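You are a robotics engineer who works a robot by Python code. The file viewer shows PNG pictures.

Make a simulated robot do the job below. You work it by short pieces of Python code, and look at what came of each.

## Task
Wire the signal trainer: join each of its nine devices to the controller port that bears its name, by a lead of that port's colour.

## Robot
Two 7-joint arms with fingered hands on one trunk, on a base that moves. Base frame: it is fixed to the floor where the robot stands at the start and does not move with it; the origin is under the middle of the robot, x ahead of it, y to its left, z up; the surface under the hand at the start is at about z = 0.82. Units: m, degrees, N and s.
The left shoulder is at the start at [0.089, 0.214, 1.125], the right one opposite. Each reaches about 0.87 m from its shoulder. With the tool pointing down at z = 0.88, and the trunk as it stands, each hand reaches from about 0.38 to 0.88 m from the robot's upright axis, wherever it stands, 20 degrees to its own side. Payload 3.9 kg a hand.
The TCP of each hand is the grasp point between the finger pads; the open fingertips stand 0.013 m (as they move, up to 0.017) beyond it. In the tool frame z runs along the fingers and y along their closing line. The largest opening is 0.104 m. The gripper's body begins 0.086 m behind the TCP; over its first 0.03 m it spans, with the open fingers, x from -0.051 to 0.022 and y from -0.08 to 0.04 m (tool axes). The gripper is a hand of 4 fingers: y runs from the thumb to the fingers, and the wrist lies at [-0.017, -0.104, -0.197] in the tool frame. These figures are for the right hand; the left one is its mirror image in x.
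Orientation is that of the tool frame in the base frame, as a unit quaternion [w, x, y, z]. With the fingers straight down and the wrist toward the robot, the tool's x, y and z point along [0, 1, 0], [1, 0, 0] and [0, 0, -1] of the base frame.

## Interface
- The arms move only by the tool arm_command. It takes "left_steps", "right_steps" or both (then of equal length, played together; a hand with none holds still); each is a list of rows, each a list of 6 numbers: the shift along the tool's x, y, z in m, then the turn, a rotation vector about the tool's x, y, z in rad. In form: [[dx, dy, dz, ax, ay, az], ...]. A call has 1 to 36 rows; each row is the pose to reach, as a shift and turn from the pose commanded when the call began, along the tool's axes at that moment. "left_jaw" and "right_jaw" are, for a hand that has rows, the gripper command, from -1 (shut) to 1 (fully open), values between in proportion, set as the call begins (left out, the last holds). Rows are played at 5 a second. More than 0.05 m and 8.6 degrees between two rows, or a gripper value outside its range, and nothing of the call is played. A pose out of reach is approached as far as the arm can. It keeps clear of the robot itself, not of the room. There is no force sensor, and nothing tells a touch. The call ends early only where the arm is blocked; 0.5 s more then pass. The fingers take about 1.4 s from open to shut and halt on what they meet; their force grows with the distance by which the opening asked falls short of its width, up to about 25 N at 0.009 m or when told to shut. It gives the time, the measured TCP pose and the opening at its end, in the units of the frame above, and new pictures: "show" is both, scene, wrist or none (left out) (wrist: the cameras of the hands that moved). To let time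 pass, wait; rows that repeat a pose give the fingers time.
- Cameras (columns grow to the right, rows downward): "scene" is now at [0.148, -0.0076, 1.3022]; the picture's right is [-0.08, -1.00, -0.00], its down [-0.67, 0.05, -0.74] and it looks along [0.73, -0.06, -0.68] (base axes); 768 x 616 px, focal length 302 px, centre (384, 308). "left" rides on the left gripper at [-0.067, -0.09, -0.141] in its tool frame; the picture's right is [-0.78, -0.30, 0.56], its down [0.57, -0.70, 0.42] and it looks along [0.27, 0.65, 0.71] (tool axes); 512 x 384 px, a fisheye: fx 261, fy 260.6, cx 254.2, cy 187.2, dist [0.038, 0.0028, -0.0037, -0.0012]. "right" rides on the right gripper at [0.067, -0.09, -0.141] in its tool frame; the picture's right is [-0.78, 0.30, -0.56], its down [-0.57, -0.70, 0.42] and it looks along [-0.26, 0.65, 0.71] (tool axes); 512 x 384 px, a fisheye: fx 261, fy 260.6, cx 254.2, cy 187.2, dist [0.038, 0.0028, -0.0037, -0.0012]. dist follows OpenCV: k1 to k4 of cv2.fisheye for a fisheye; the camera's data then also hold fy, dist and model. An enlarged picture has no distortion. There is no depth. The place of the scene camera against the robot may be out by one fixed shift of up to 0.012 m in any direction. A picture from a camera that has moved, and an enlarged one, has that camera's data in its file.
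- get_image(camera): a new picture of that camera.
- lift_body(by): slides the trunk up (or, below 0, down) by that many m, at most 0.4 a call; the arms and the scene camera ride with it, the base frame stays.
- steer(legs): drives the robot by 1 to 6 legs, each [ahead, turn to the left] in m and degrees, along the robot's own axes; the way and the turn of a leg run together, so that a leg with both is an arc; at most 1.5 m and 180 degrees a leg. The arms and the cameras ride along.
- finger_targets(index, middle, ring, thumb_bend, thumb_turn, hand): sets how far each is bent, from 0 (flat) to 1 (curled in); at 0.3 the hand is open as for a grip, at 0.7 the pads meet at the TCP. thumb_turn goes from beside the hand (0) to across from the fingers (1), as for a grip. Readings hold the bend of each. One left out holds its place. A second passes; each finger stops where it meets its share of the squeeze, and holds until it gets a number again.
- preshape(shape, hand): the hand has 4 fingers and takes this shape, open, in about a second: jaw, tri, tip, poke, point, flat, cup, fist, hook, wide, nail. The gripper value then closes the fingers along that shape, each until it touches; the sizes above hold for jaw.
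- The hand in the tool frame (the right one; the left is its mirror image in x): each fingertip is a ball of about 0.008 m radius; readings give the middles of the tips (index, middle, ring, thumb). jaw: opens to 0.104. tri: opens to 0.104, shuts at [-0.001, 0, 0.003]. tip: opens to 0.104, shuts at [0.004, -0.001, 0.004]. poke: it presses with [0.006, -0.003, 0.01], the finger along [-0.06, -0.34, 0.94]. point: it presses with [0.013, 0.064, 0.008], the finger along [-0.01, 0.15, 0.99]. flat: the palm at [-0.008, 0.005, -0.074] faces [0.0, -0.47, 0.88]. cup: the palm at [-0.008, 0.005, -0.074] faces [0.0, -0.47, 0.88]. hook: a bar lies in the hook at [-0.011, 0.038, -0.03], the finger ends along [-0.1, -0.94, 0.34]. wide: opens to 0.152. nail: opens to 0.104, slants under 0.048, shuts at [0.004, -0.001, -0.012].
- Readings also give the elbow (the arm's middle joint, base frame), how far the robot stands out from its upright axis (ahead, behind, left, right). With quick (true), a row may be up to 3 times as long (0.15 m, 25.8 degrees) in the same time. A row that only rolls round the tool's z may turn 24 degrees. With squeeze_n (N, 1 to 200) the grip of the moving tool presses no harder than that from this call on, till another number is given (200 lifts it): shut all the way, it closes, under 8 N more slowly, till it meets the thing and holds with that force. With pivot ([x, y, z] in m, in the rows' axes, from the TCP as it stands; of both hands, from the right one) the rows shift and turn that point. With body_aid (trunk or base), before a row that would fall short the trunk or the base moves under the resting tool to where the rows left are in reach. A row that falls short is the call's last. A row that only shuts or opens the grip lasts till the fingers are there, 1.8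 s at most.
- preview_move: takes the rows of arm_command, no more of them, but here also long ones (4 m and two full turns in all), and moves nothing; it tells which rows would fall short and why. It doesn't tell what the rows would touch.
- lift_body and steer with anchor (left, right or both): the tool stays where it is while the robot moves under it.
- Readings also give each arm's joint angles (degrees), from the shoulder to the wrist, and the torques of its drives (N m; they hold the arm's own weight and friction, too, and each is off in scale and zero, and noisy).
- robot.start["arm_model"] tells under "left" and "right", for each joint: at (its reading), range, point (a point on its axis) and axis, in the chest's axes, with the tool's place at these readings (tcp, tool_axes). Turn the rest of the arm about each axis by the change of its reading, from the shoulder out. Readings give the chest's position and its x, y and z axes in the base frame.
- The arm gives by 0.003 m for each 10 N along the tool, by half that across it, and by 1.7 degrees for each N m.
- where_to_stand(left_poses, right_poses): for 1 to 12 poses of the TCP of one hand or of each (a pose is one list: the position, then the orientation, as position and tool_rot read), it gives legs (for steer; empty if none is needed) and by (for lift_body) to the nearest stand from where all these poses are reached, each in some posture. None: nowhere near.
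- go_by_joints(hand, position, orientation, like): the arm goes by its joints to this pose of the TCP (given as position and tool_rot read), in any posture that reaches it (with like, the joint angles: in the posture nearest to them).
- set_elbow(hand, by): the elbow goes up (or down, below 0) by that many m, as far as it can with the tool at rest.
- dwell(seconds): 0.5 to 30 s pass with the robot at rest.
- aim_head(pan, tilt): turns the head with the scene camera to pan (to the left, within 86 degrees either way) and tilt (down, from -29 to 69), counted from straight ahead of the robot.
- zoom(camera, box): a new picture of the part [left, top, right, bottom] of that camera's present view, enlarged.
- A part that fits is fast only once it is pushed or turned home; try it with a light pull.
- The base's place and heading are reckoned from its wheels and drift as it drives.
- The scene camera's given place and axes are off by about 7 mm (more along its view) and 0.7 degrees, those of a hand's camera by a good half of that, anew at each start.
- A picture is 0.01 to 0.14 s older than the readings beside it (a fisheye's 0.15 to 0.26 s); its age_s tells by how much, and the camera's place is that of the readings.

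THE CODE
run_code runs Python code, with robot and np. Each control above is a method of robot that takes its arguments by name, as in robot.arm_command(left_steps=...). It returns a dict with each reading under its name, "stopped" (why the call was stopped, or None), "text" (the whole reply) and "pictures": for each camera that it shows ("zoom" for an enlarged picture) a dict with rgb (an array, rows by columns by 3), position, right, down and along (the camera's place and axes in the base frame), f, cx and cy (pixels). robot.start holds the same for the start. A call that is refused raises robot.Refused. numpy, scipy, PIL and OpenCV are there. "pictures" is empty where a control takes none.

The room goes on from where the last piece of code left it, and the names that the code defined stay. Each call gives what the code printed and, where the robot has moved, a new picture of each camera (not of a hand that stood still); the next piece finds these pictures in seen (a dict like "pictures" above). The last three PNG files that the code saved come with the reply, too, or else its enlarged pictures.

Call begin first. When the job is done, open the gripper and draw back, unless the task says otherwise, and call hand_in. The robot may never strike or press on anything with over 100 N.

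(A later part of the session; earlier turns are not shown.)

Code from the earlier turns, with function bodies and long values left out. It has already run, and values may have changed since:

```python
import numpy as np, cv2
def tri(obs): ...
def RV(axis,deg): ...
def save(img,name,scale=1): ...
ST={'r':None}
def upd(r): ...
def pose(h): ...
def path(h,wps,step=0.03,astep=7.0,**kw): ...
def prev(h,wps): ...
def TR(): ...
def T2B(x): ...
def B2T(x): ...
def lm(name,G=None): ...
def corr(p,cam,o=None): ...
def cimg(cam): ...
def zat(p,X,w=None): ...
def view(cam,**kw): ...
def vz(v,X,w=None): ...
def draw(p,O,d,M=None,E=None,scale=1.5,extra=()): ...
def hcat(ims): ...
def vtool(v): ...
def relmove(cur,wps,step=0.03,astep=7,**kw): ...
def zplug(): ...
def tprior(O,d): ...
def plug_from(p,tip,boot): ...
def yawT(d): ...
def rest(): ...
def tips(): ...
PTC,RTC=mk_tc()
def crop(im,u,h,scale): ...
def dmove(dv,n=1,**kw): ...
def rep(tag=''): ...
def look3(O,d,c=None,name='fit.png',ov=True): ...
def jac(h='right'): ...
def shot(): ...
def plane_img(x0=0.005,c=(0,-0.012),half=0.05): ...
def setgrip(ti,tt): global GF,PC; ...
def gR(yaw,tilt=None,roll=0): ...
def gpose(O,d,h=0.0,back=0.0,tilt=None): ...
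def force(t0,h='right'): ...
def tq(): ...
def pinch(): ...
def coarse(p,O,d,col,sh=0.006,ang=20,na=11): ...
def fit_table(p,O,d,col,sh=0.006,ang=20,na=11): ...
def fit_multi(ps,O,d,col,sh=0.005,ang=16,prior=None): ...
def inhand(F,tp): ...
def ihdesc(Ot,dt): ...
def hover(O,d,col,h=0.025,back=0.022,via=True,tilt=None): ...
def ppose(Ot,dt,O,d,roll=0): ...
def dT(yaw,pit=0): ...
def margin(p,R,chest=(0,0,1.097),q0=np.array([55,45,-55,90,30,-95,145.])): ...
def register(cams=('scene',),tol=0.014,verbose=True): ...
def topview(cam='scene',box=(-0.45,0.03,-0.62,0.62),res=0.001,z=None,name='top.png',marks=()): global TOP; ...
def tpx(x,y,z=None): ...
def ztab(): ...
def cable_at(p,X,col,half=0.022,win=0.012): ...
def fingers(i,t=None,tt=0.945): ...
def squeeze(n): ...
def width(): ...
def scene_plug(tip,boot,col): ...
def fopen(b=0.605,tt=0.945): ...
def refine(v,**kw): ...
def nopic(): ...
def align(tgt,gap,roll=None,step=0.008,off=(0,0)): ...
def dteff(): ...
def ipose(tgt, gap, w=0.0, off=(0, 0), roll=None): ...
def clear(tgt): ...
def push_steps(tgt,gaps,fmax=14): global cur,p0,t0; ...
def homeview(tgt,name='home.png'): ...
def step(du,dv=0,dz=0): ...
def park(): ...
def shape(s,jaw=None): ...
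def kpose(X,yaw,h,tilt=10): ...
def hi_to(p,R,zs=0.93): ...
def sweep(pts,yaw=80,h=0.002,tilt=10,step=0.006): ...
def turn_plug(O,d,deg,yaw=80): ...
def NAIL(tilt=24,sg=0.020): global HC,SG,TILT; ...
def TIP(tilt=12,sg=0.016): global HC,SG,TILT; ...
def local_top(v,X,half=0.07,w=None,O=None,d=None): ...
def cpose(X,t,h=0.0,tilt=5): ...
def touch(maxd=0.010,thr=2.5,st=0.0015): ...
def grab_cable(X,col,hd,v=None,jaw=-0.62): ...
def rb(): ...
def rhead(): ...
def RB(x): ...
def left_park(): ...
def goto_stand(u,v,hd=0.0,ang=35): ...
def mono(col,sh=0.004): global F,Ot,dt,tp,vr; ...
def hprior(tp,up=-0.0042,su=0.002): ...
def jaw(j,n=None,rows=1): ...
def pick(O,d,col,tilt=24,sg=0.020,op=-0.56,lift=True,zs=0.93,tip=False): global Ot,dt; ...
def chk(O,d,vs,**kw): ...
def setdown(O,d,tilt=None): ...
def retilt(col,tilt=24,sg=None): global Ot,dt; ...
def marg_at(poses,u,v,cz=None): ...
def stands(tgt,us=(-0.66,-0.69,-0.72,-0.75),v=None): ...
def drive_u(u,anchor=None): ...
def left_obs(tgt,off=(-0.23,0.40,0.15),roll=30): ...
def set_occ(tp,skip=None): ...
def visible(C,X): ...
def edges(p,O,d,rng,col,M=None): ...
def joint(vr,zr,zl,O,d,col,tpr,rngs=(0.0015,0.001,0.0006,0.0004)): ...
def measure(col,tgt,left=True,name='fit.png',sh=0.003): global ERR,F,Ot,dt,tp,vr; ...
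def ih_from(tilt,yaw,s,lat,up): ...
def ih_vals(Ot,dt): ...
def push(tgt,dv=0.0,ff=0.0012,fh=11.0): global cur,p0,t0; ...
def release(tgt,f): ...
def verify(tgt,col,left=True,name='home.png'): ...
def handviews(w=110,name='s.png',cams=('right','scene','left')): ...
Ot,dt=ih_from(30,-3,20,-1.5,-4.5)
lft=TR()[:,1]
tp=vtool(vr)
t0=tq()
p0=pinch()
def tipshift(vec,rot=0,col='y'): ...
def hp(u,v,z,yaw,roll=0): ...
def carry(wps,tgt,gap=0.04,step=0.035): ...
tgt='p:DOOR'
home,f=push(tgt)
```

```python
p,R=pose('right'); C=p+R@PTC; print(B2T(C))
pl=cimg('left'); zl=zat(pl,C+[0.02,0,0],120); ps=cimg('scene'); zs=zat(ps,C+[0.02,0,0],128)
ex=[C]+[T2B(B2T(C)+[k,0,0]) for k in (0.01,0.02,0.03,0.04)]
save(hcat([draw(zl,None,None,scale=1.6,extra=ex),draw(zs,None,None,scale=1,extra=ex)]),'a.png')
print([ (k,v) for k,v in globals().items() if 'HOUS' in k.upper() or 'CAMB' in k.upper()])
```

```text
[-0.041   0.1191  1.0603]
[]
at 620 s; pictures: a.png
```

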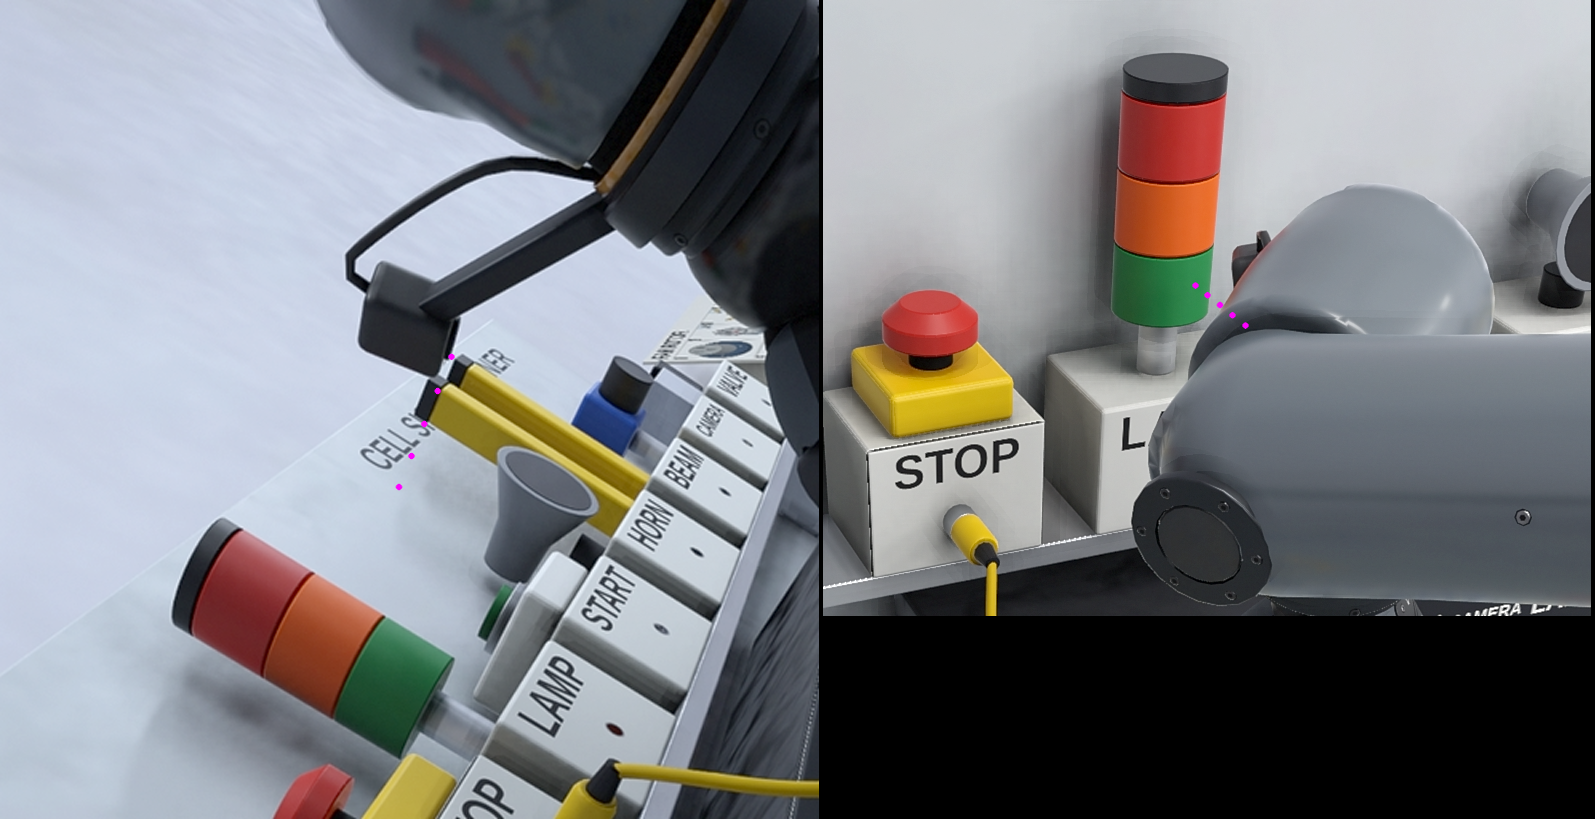

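```python
def reseat(tgt,col,gap,roll=26,pit=27,near=True):
    global Ot,dt,t0,p0,tp
    NAIL(pit,0.020); Ot,dt=ih_from(pit,-2,21,-2.0,-3.8); Og=T2B(lm(tgt)+[-gap,0,0]); pg,Rg=ppose(Ot,dt,Og,dT(0),roll)
    up=RV(dT(0),roll)@np.array([0,0,1.]); lft=TR()[:,1]
    if not near: path('right',[(pg+up*0.035-dT(0)*0.08-lft*0.03+[0,0,0.04],Rg)],step=0.04,astep=8); shape('nail',-0.56)
    path('right',[(pg+up*0.03-dT(0)*0.03-lft*0.004,Rg)],step=0.02,astep=5); rest()
    vr=view('right',maxz=5); tp=vtool(vr); t0=tq()
    relmove(tp,[(pg+up*0.024,Rg),(pg,Rg)],step=0.007); rest(); print('around',(TR().T@force(t0)).round(1))
    vr=view('right',maxz=5); tp=vtool(vr); zr=vz(vr,Og-dT(0)*0.005); zc=lm(tgt)[2]
    Fq=fit_multi([zr],Og,dT(0),col,sh=0.005,ang=10,prior=lambda O,d:[(O[2]-zc)/0.0001,(d[2]-0.03)/0.02]); print(B2T(Fq['O']),yawT(Fq['d']),Fq['inl'],ihdesc(*inhand(Fq,tp)))
    save(draw(zr,Fq['O'],Fq['d'],scale=1),'pick.png')
    if Fq['inl']<35: return False
    corr_=Fq['O']-(tp[0]+tp[1]@Ot); print('corr',(TR().T@corr_*1000).round(1))
    if np.linalg.norm(corr_)>0.006: return False
    dmove(corr_); rest(); t0=tq(); p0=pinch(); jaw(-1,6,2); jaw(-1,25); rest(); print('shut',width(),(TR().T@force(t0)).round(1)); log=[]
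    for k in range(int((gap*1000+11.5)/1.5)):
        dmove(dT(0)*0.0015+lft*0.00015); f=TR().T@force(t0); log.append('%.1f(%.1f)'%(f[0],(pinch()-p0)[0]*1000))
        if f[0]>15: break
    print(' '.join(log),f.round(1),width()); return f
f=reseat(tgt,'y',0.0043)
if f is not False: measure('y',tgt)
```

```text
around [ 0.3 -0.6  1.1]
[-0.0051  0.1337  0.8591] (-2.0, 2.2) 68 tilt 24.2 yaw -1.4 s 20.6 lat -2.2 up -5.3
corr [-0.2  0.2 -0.5]
shut 24.8 [-0.1  2.1 -0.2]
3.0(0.1) 4.0(1.1) 6.0(2.5) 11.1(2.9) 11.4(2.3) 11.9(3.3) 14.7(3.5) 18.0(4.2) [18.   0.1  0.4] 24.0
tilt 21.6 yaw -4.2 s 17.3 lat -2.5 up -3.2 | R (50, 58) L (17, 18) lm 0 4 e [-0.6  0.1  0.8] k 0.1% | tip [ 5.03  0.55 -0.35] dir (-0.8, 5.5)
at 634 s; pictures: scene, right, pick.png, fit.png
```

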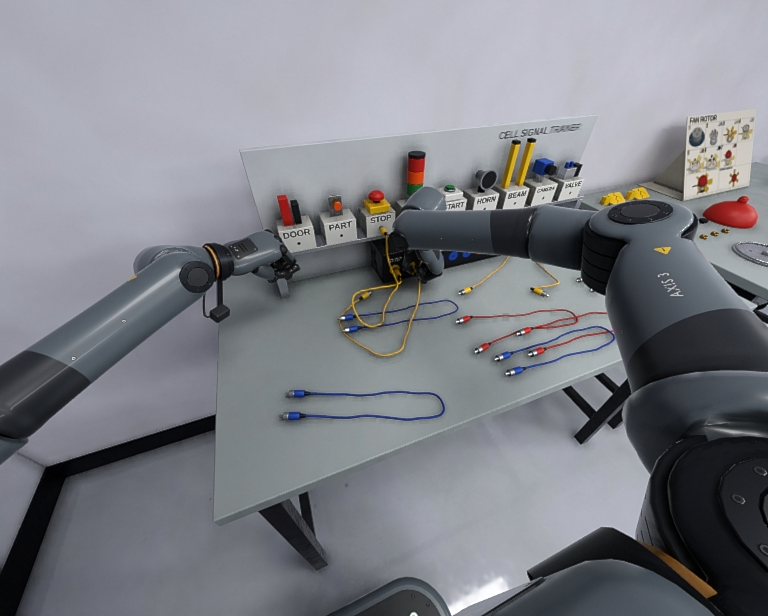

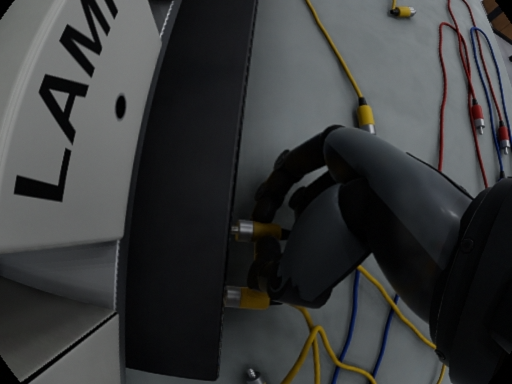

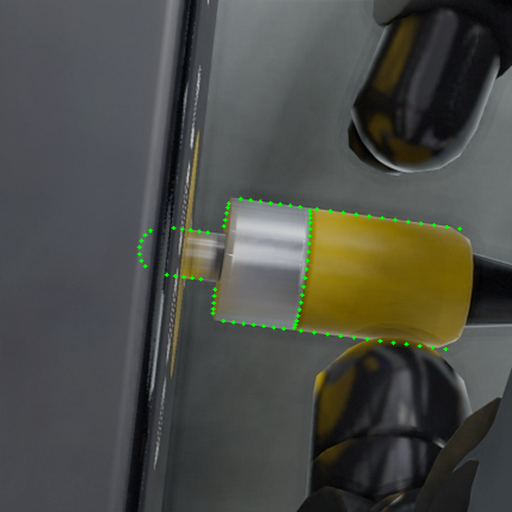

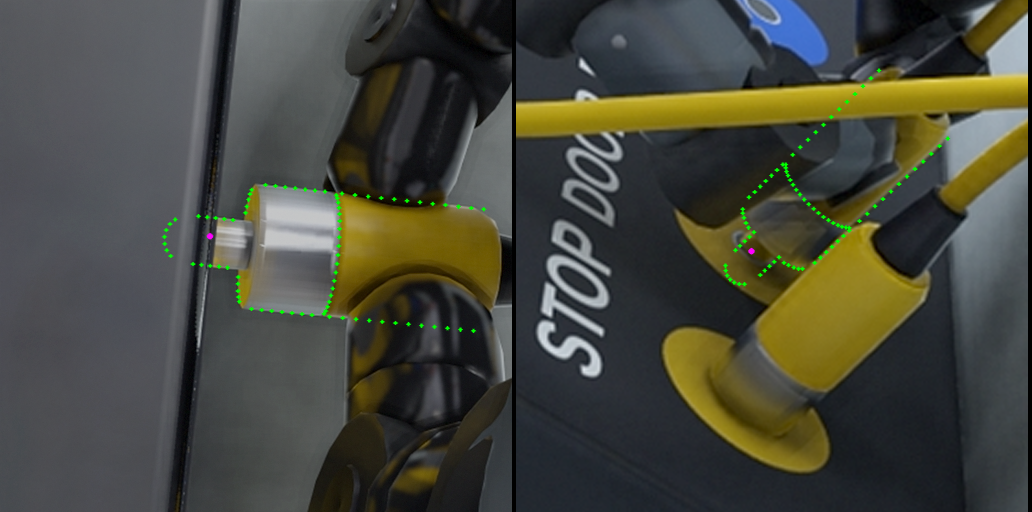

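```python
step(-4,0,0); step(0,0,1.2); step(0,0,1.0); rest(); measure('y',tgt,name=None)
for k in range(4):
    f=step(1.5,0,0.2)
    if f[0]>15: break
rest(); measure('y',tgt)
```

```text
(-4, 0, 0) [ 4.3 -1.7 -1.7] F [10.1  1.6  1.2] w 23.8 q [-0.209, 0.895, -0.323, 0.224] 
(0, 0, 1.2) [ 4.4 -1.7 -1.5] F [8.6 2.2 3.5] w 23.8 q [-0.209, 0.896, -0.324, 0.222] 
(0, 0, 1.0) [ 3.6 -1.9 -0.7] F [8.4 2.1 5.1] w 23.8 q [-0.208, 0.895, -0.325, 0.223] 
tilt 24.0 yaw -5.0 s 17.0 lat -2.2 up -3.4 | R (50, 56) L (19, 21) lm 0 3 e [-0.4  0.1  1. ] k -0.1% | tip [ 5.59  0.38 -0.15] dir (0.9, 3.6)
(1.5, 0, 0.2) [ 4.1 -2.1 -0.5] F [10.3  2.9  3.2] w 24.5 q [-0.208, 0.895, -0.325, 0.223] 
(1.5, 0, 0.2) [ 6.  -3.3 -0.3] F [9.5 2.9 4.2] w 24.5 q [-0.209, 0.895, -0.326, 0.222] 
(1.5, 0, 0.2) [ 8.3 -2.1 -0.3] F [10.5  2.5  3.9] w 24.5 q [-0.209, 0.895, -0.326, 0.222] 
(1.5, 0, 0.2) [ 8.6 -2.3  1.4] F [8.6 2.  4.4] w 24.5 q [-0.209, 0.895, -0.325, 0.222] 
tilt 24.4 yaw -5.8 s 16.8 lat -2.3 up -3.3 | R (37, 43) L (17, 21) lm 0 3 e [-0.3  0.   0.2] k -0.1% | tip [8.57 1.68 0.76] dir (1.8, 3.5)
at 639 s; pictures: scene, right, fit.png
```

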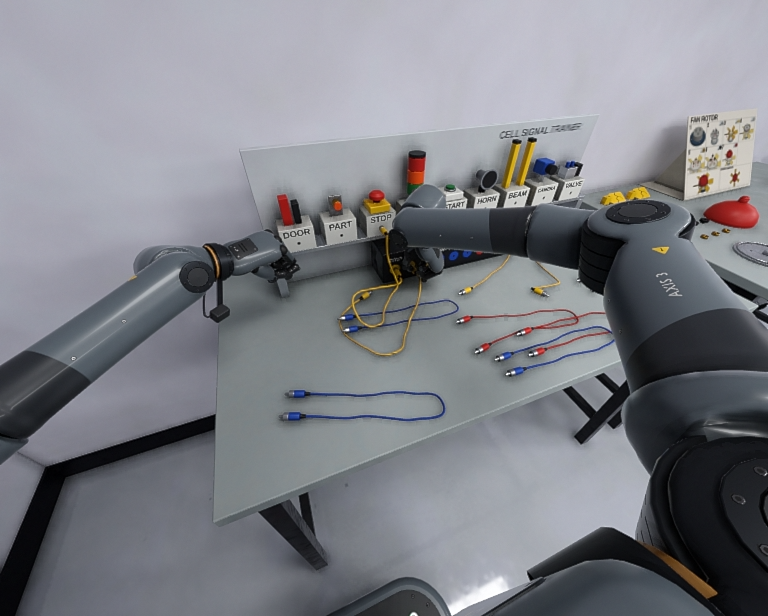

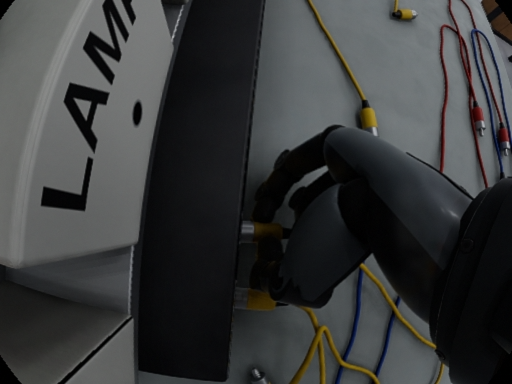

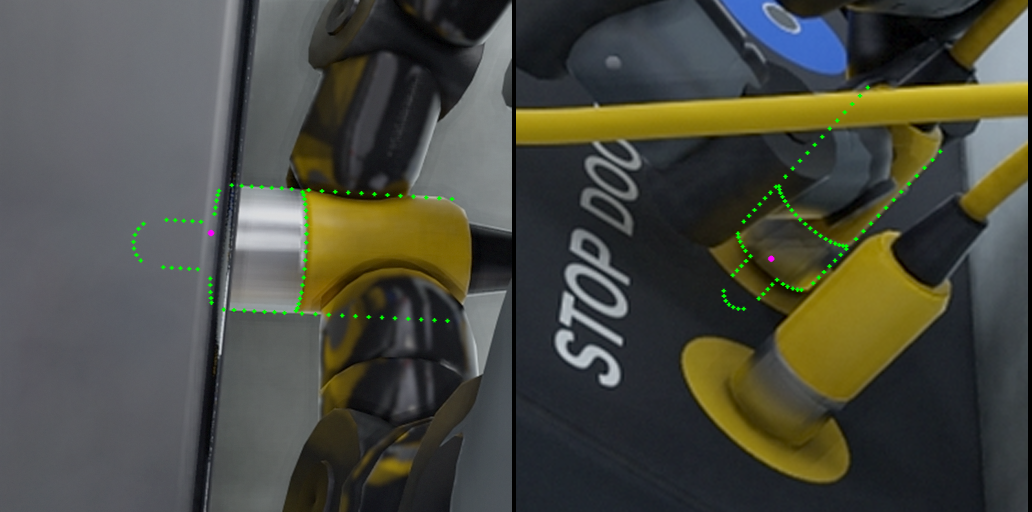

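```python
for k in range(4):
    f=step(1.3,0,0.1)
    if f[0]>13.5: break
release(tgt,f); verify(tgt,'y')
```

```text
(1.3, 0, 0.1) [ 8.7 -2.   1.7] F [14.7  2.1  3.8] w 24.5 q [-0.207, 0.896, -0.326, 0.221] 
eased [1.  3.  4.2]
VERIFY p:DOOR [-0.29  0.25 -0.14] (-2.5, 0.8) 85 92
at 645 s; pictures: scene, right, home.png
```

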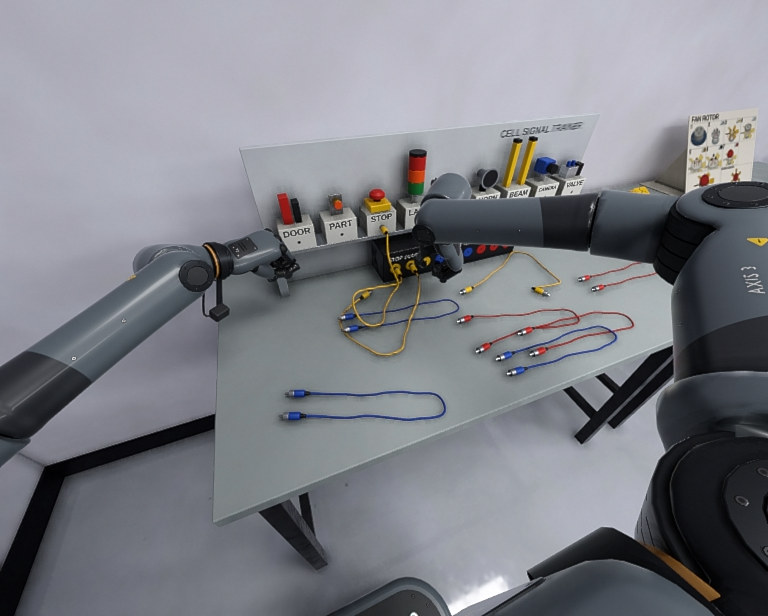

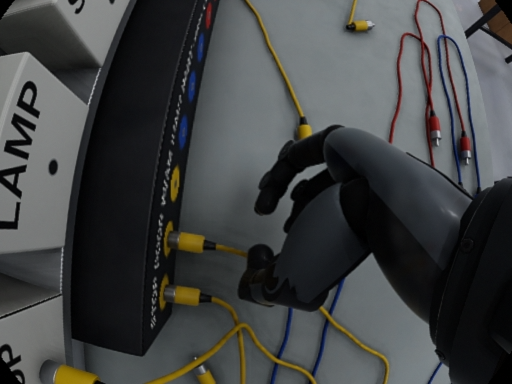

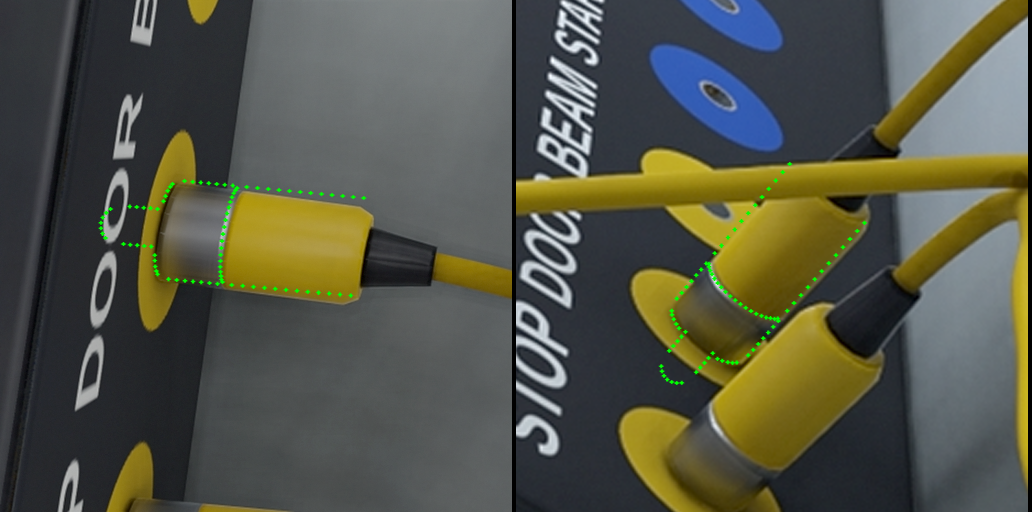

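```python
dmove(-dT(0)*0.05-lft*0.03+[0,0,0.03],4); park(); 
topview(box=(-0.42,0.03,-0.1,0.62),res=0.0007)
pl=cimg('left'); zl=zat(pl,T2B((-0.11,0.29,0.83)),200); save(draw(zl,None,None,scale=1.8),'a.png')
```

```text
at 649 s; pictures: scene, right, top.png, a.png
```

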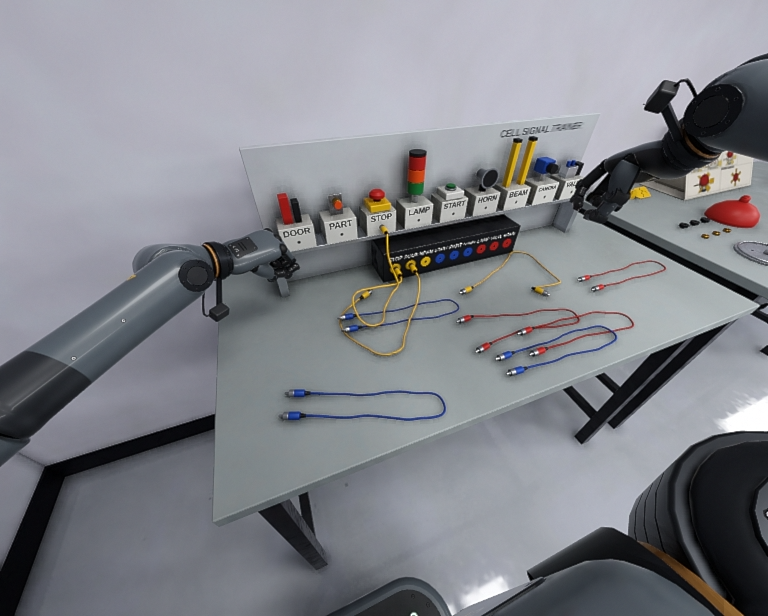

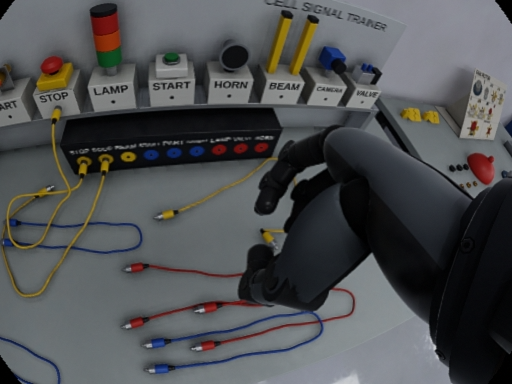

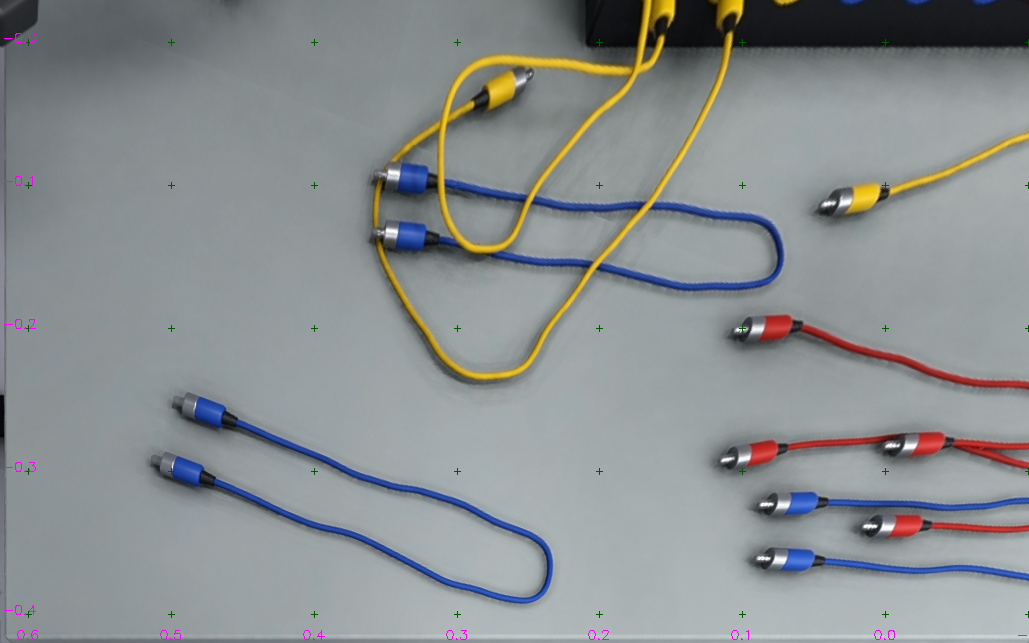

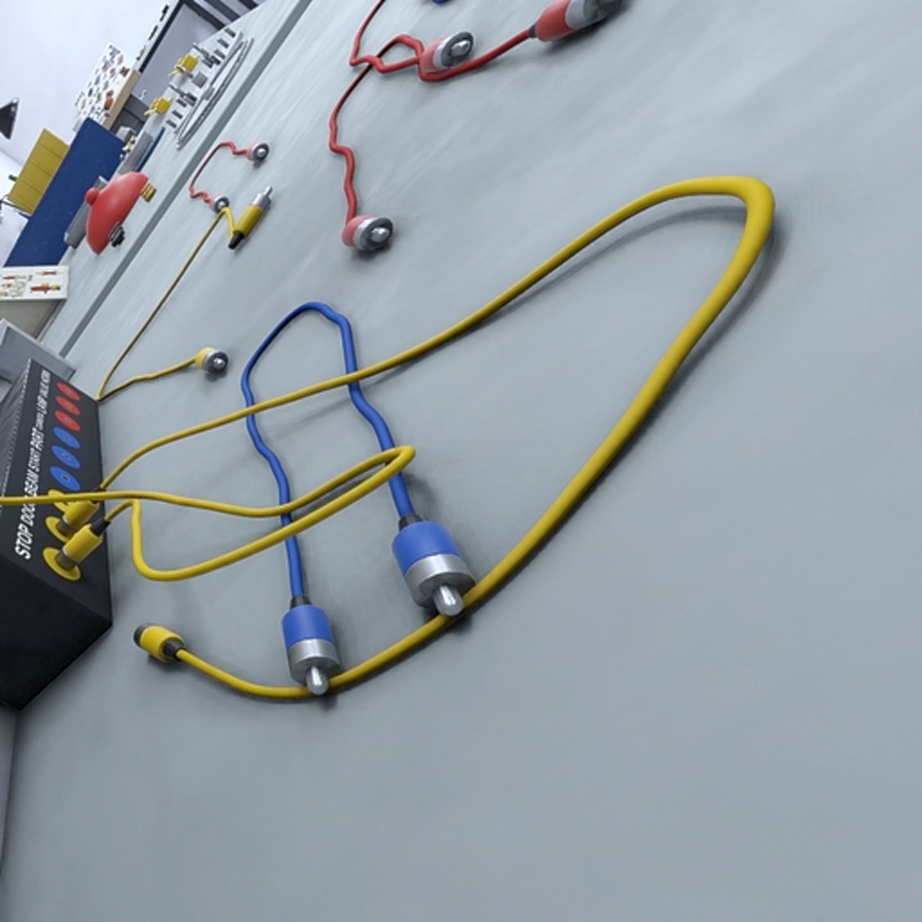

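```python
left_park(); rest()
G1=T2B((-0.175,0.341,0.822)); NAIL()
def cp(u,v,z,hd,tilt=5): return cpose(T2B((u,v,0)),dT(hd),z-ztab()-0.003,tilt)
W=[cp(-0.175,0.341,0.822,30),cp(-0.15,0.42,0.845,40),cp(-0.095,0.445,0.87,45),cp(-0.095,0.435,0.96,45),cp(-0.11,0.385,1.05,45),cp(-0.19,0.36,1.05,60),cp(-0.25,0.2,0.84,70)]
print(prev('right',[cp(-0.175,0.341,0.93,30)]+W)[:400]); print(ST['r']['stands out'])
Xc,tc=grab_cable(G1,'y',30); rest(); dmove([0,0,0.012],2); rest(); handviews(cams=('right','scene'))
```

```text
every row is in reach
right fingertips at the last pose, as now bent (base frame): [[0.683, 0.007, 0.845], [0.652, 0.002, 0.878], [0.638, -0.012, 0.884], [0.647, 0.023, 0.846]]
[0.521, 0.239, 0.566, 0.61]
cable [-0.1737  0.3386  0.821 ] (29.7, 0.0) {'d0': np.float64(0.8), 'w': np.float64(3.9), 'l': 24}
touch [-0.1733  0.3373  0.8277] [-0.2  0.4 -3.9]
shut 24.6 (array([ 0.0075,  0.0097, -0.012 ]), array([ 0.0015, -0.014 , -0.0147]))
at 667 s; pictures: scene, right, left, s.png
```

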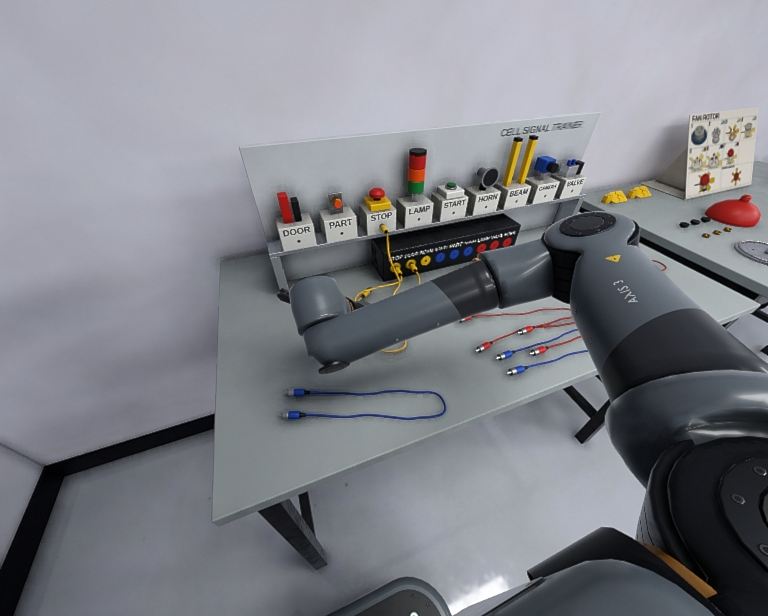

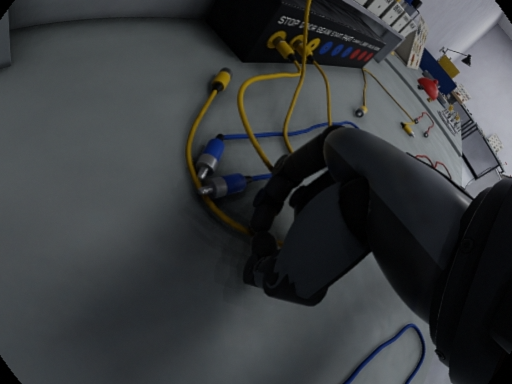

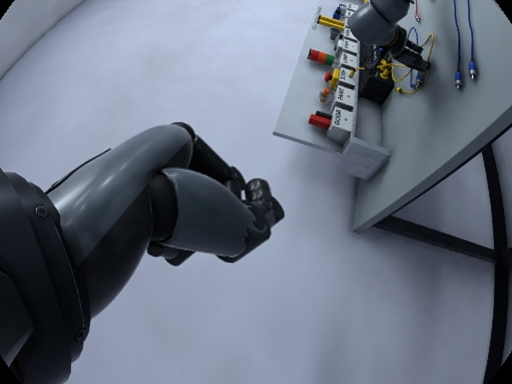

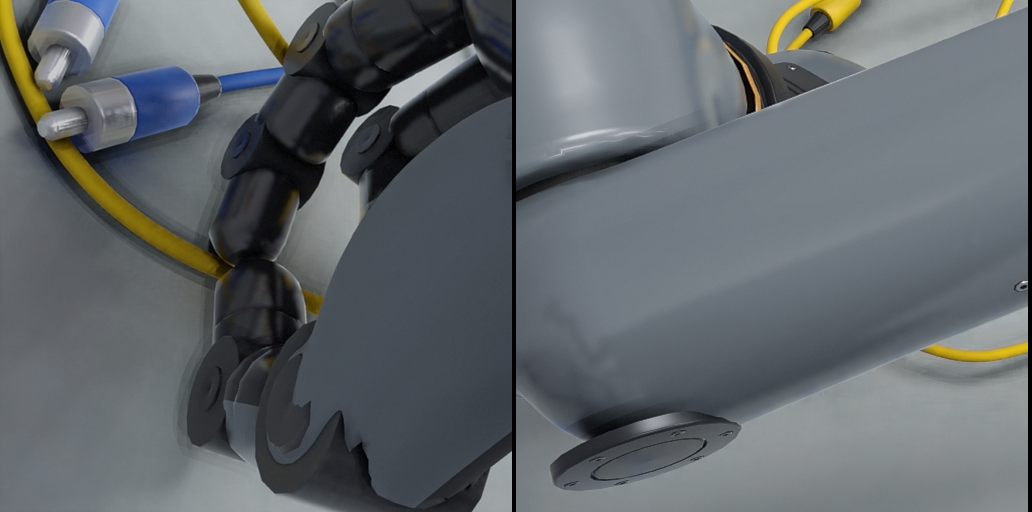

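```python
t0=tq(); path('right',[cp(-0.17,0.38,0.835,33),W[1],W[2]],step=0.012,astep=4); rest(); print(width(),(TR().T@force(t0)).round(1),pinch())
pl=cimg('left'); zl=zat(pl,T2B((-0.11,0.33,0.85)),120); save(draw(zl,None,None,scale=1.5),'a.png')
```

```text
14.8 [3.3 0.5 1.5] [-0.0945  0.4436  0.8783]
at 671 s; pictures: scene, right, a.png
```

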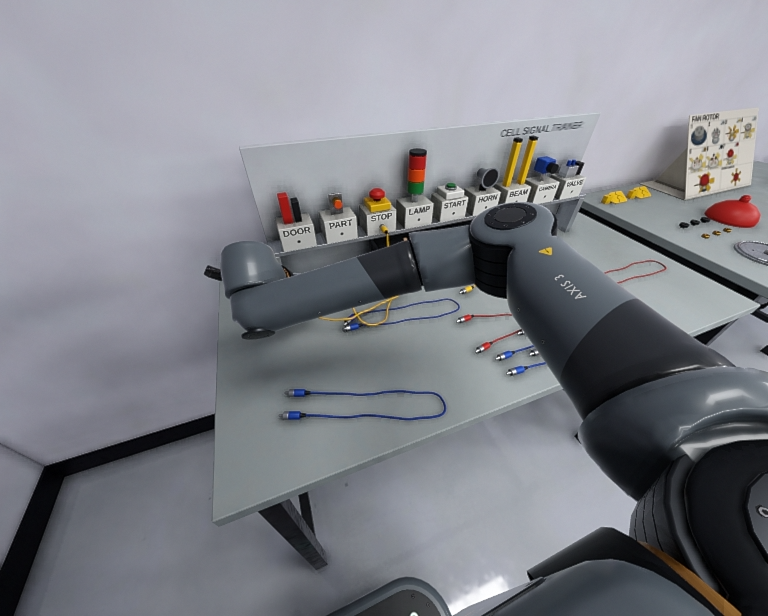

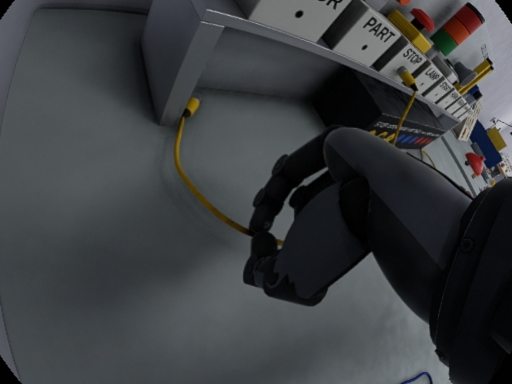

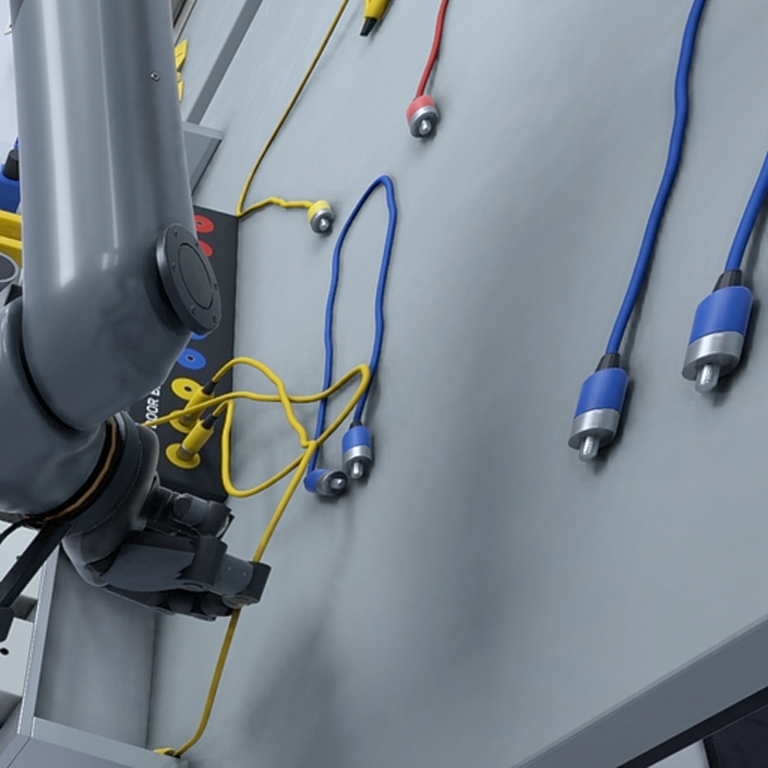

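```python
path('right',[cp(-0.16,0.40,0.86,42),cp(-0.235,0.36,0.85,50)],step=0.015,astep=4); rest(); print(width(),(TR().T@force(t0)).round(1),pinch())
pl=cimg('left'); zl=zat(pl,T2B((-0.14,0.33,0.85)),130); save(draw(zl,None,None,scale=1.2),'a.png')
```

```text
14.8 [-1.5 -0.1 -1.8] [-0.2327  0.3573  0.8557]
at 675 s; pictures: scene, right, a.png
```

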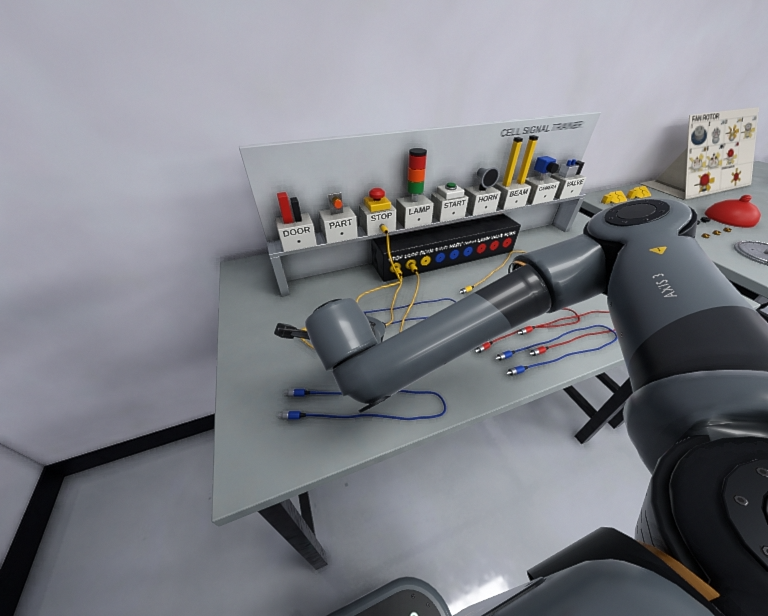

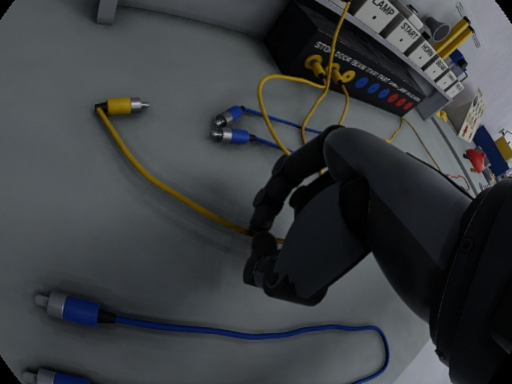

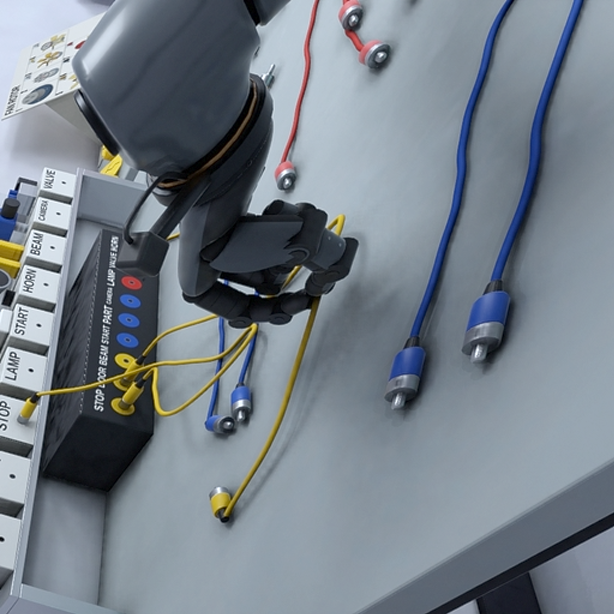

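```python
path('right',[cp(-0.20,0.38,0.92,60),cp(-0.18,0.39,1.0,70)],step=0.015,astep=4); upd(robot.dwell(seconds=1.5)); print(width(),(TR().T@force(t0)).round(1),pinch())
pl=cimg('left'); zl=zat(pl,T2B((-0.15,0.43,0.9)),200); save(draw(zl,None,None,scale=1.0),'a.png')
```

```text
14.8 [ 8.7  2.3 -3.2] [-0.1791  0.39    1.0044]
at 679 s; pictures: scene, right, a.png
```

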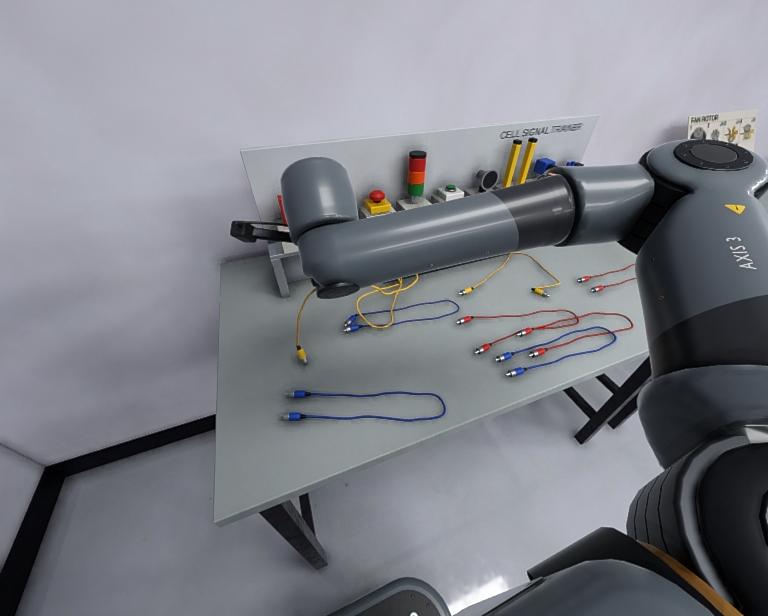

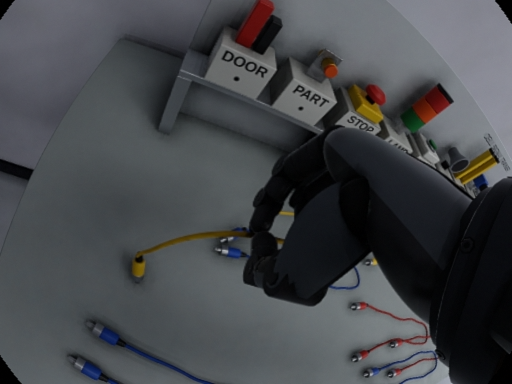

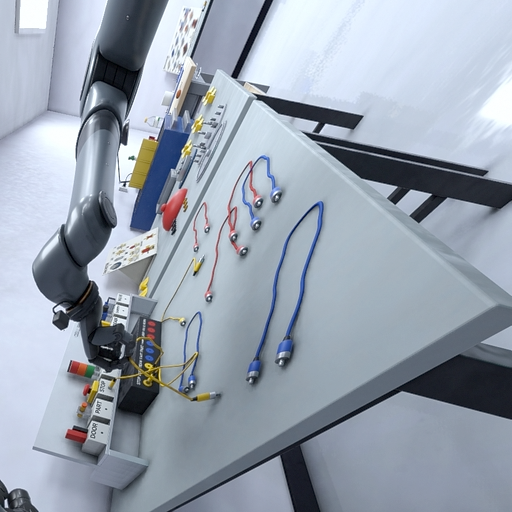

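```python
ps=corr(seen['scene'],'scene'); pr=corr(seen['right'],'right')
B,e=tri([(ps,298.5,345),(pr,139.5,254)]); Tp,e2=tri([(ps,305,364),(pr,137,282)]); print(B2T(B),e,B2T(Tp),e2)
```

```text
[-0.1675  0.4548  0.8555] [0.0005 0.0005] [-0.1925  0.4512  0.8233] [0.0013 0.0013]
at 679 s; pictures: none, as the robot has not moved
```

```python
path('right',[cp(-0.145,0.395,1.012,70),cp(-0.155,0.355,0.995,72),cp(-0.175,0.305,0.945,74),cp(-0.20,0.262,0.885,75),cp(-0.212,0.245,0.84,75)],step=0.012,astep=4); upd(robot.dwell(seconds=2)); print(width(),pinch())
```

```text
14.8 [-0.2094  0.2439  0.8488]
at 687 s; pictures: scene, right
```

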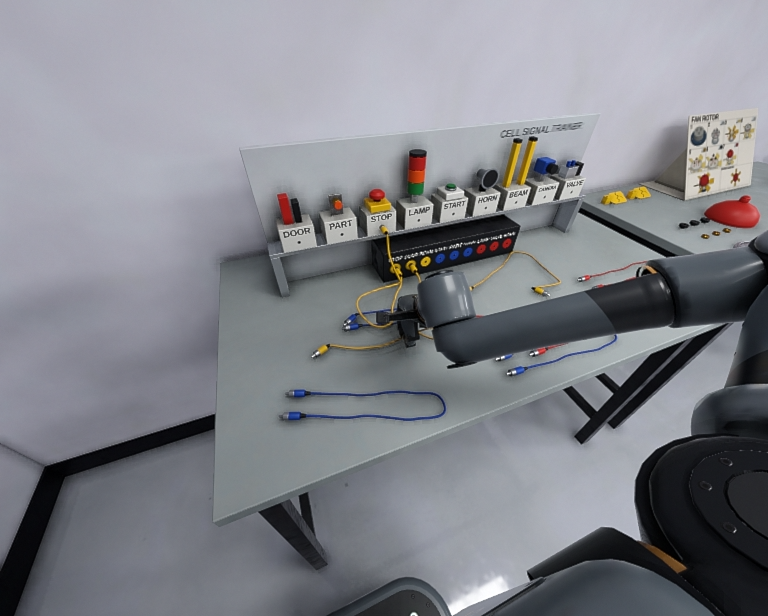

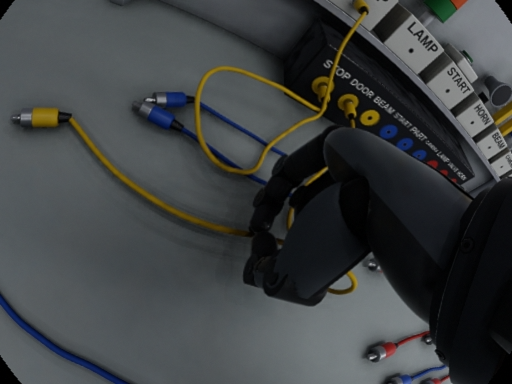

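```python
dmove([0,0,-0.012],2); jaw(0.2); dmove([0,0,0.035],4); rest(); ps=cimg('scene'); a=zat(ps,T2B((-0.19,0.32,0.83)),170)
upd(robot.dwell(seconds=3)); ps=cimg('scene'); b=zat(ps,T2B((-0.19,0.32,0.83)),170); save(hcat([a['rgb'],b['rgb']]),'a.png')
```

```text
at 694 s; pictures: scene, right, a.png
```

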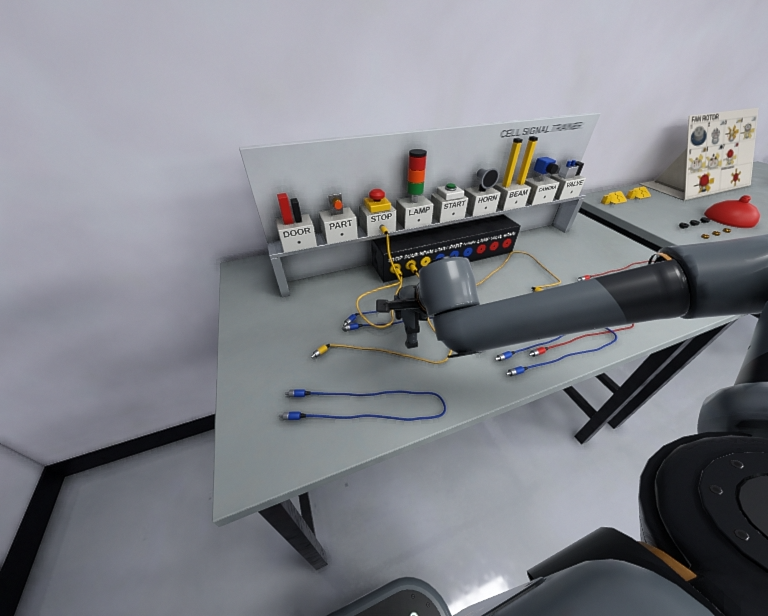

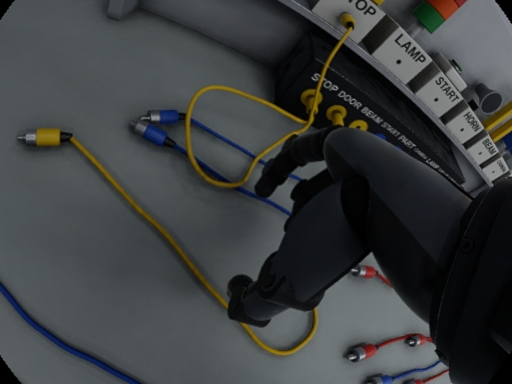

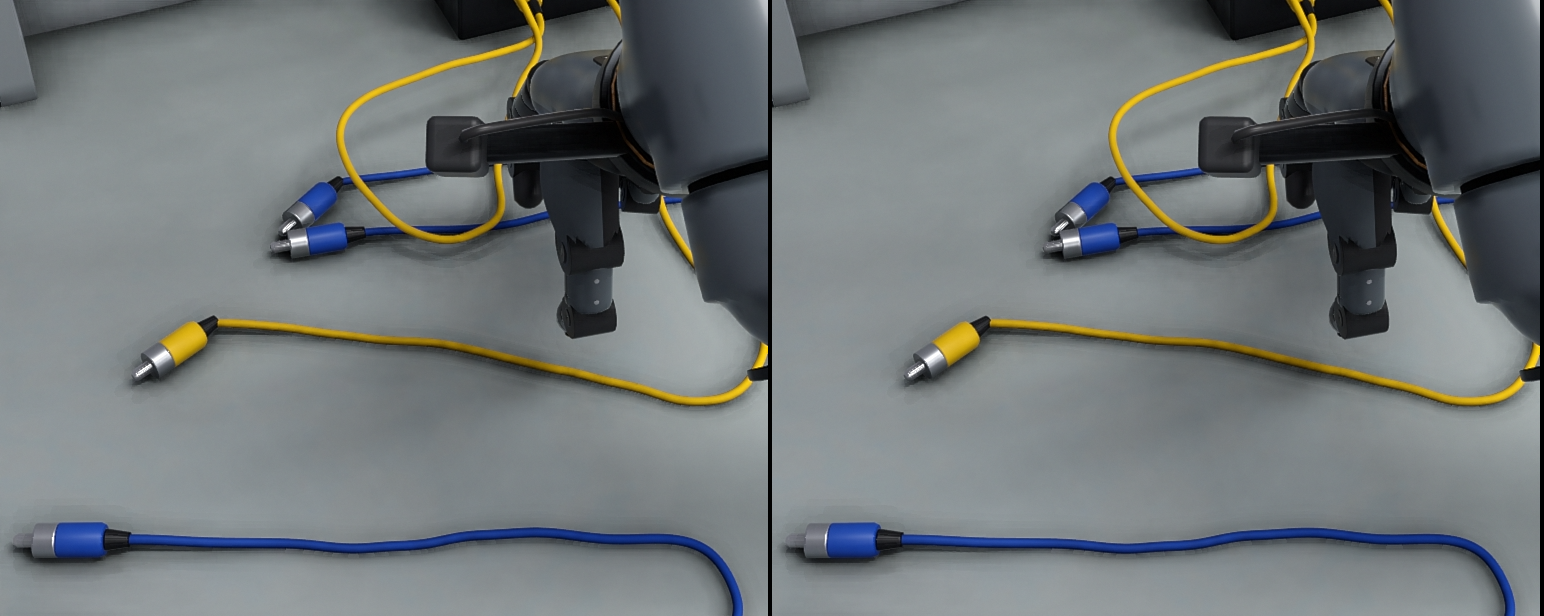

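```python
def spx(tip,boot,col,cam='scene',p=None):
    vs=view(cam); pp=vs['pic'] if p is None else p; O,d=plug_from(pp,tip,boot); z=vz(vs,O); F=fit_table(z,O,d,col,0.007,20,11)
    print('plug',B2T(F['O']),yawT(F['d']),F['inl'],F['n'],round(F['s'])); return F['O'],F['d'],z,vs
O,d,z,vs=spx((313,356),(329,345),'y'); NAIL(); chk(O,d,vs)
ok=pick(O,d,'y',zs=0.90); print(ok)
for v in (0.6,0.65,0.7): stands('d:DOOR',us=(-0.72,-0.76,-0.8),v=v)
```

```text
plug [-0.1812  0.4294  0.8259] (114.3, 0.1) 78 83 94
hover e [ 1.1  1.1  0.1 -1.9  1.9  0.9] 2 plug [-0.1805  0.4295  0.8252] (114.5, -0.0) 81 83 95 moved [ 0.7 -0.2 -0.7]
touch [-0.1706  0.4097  0.8295] [ 1.7  0.5 -3.3] above axis 3.6
shut 26.7
inhand tilt 25.1 yaw -6.3 s 21.5 lat -2.7 up -3.8 52 64 [72] w 23.2 
True
d:DOOR -0.72 0.6 [(2, 87), (11, 65)]
d:DOOR -0.76 0.6 [(10, 72), (23, 38)]
d:DOOR -0.8 0.6 [(17, 54), (-1, 20)]
d:DOOR -0.72 0.65 [(6, 88), (15, 66)]
d:DOOR -0.76 0.65 [(12, 74), (27, 40)]
d:DOOR -0.8 0.65 [(20, 55), (-1, 20)]
d:DOOR -0.72 0.7 [(12, 87), (20, 64)]
d:DOOR -0.76 0.7 [(17, 73), (29, 37)]
d:DOOR -0.8 0.7 [(25, 53), (-1, 20)]
at 707 s; pictures: scene, right, chk.png, pick.png
```

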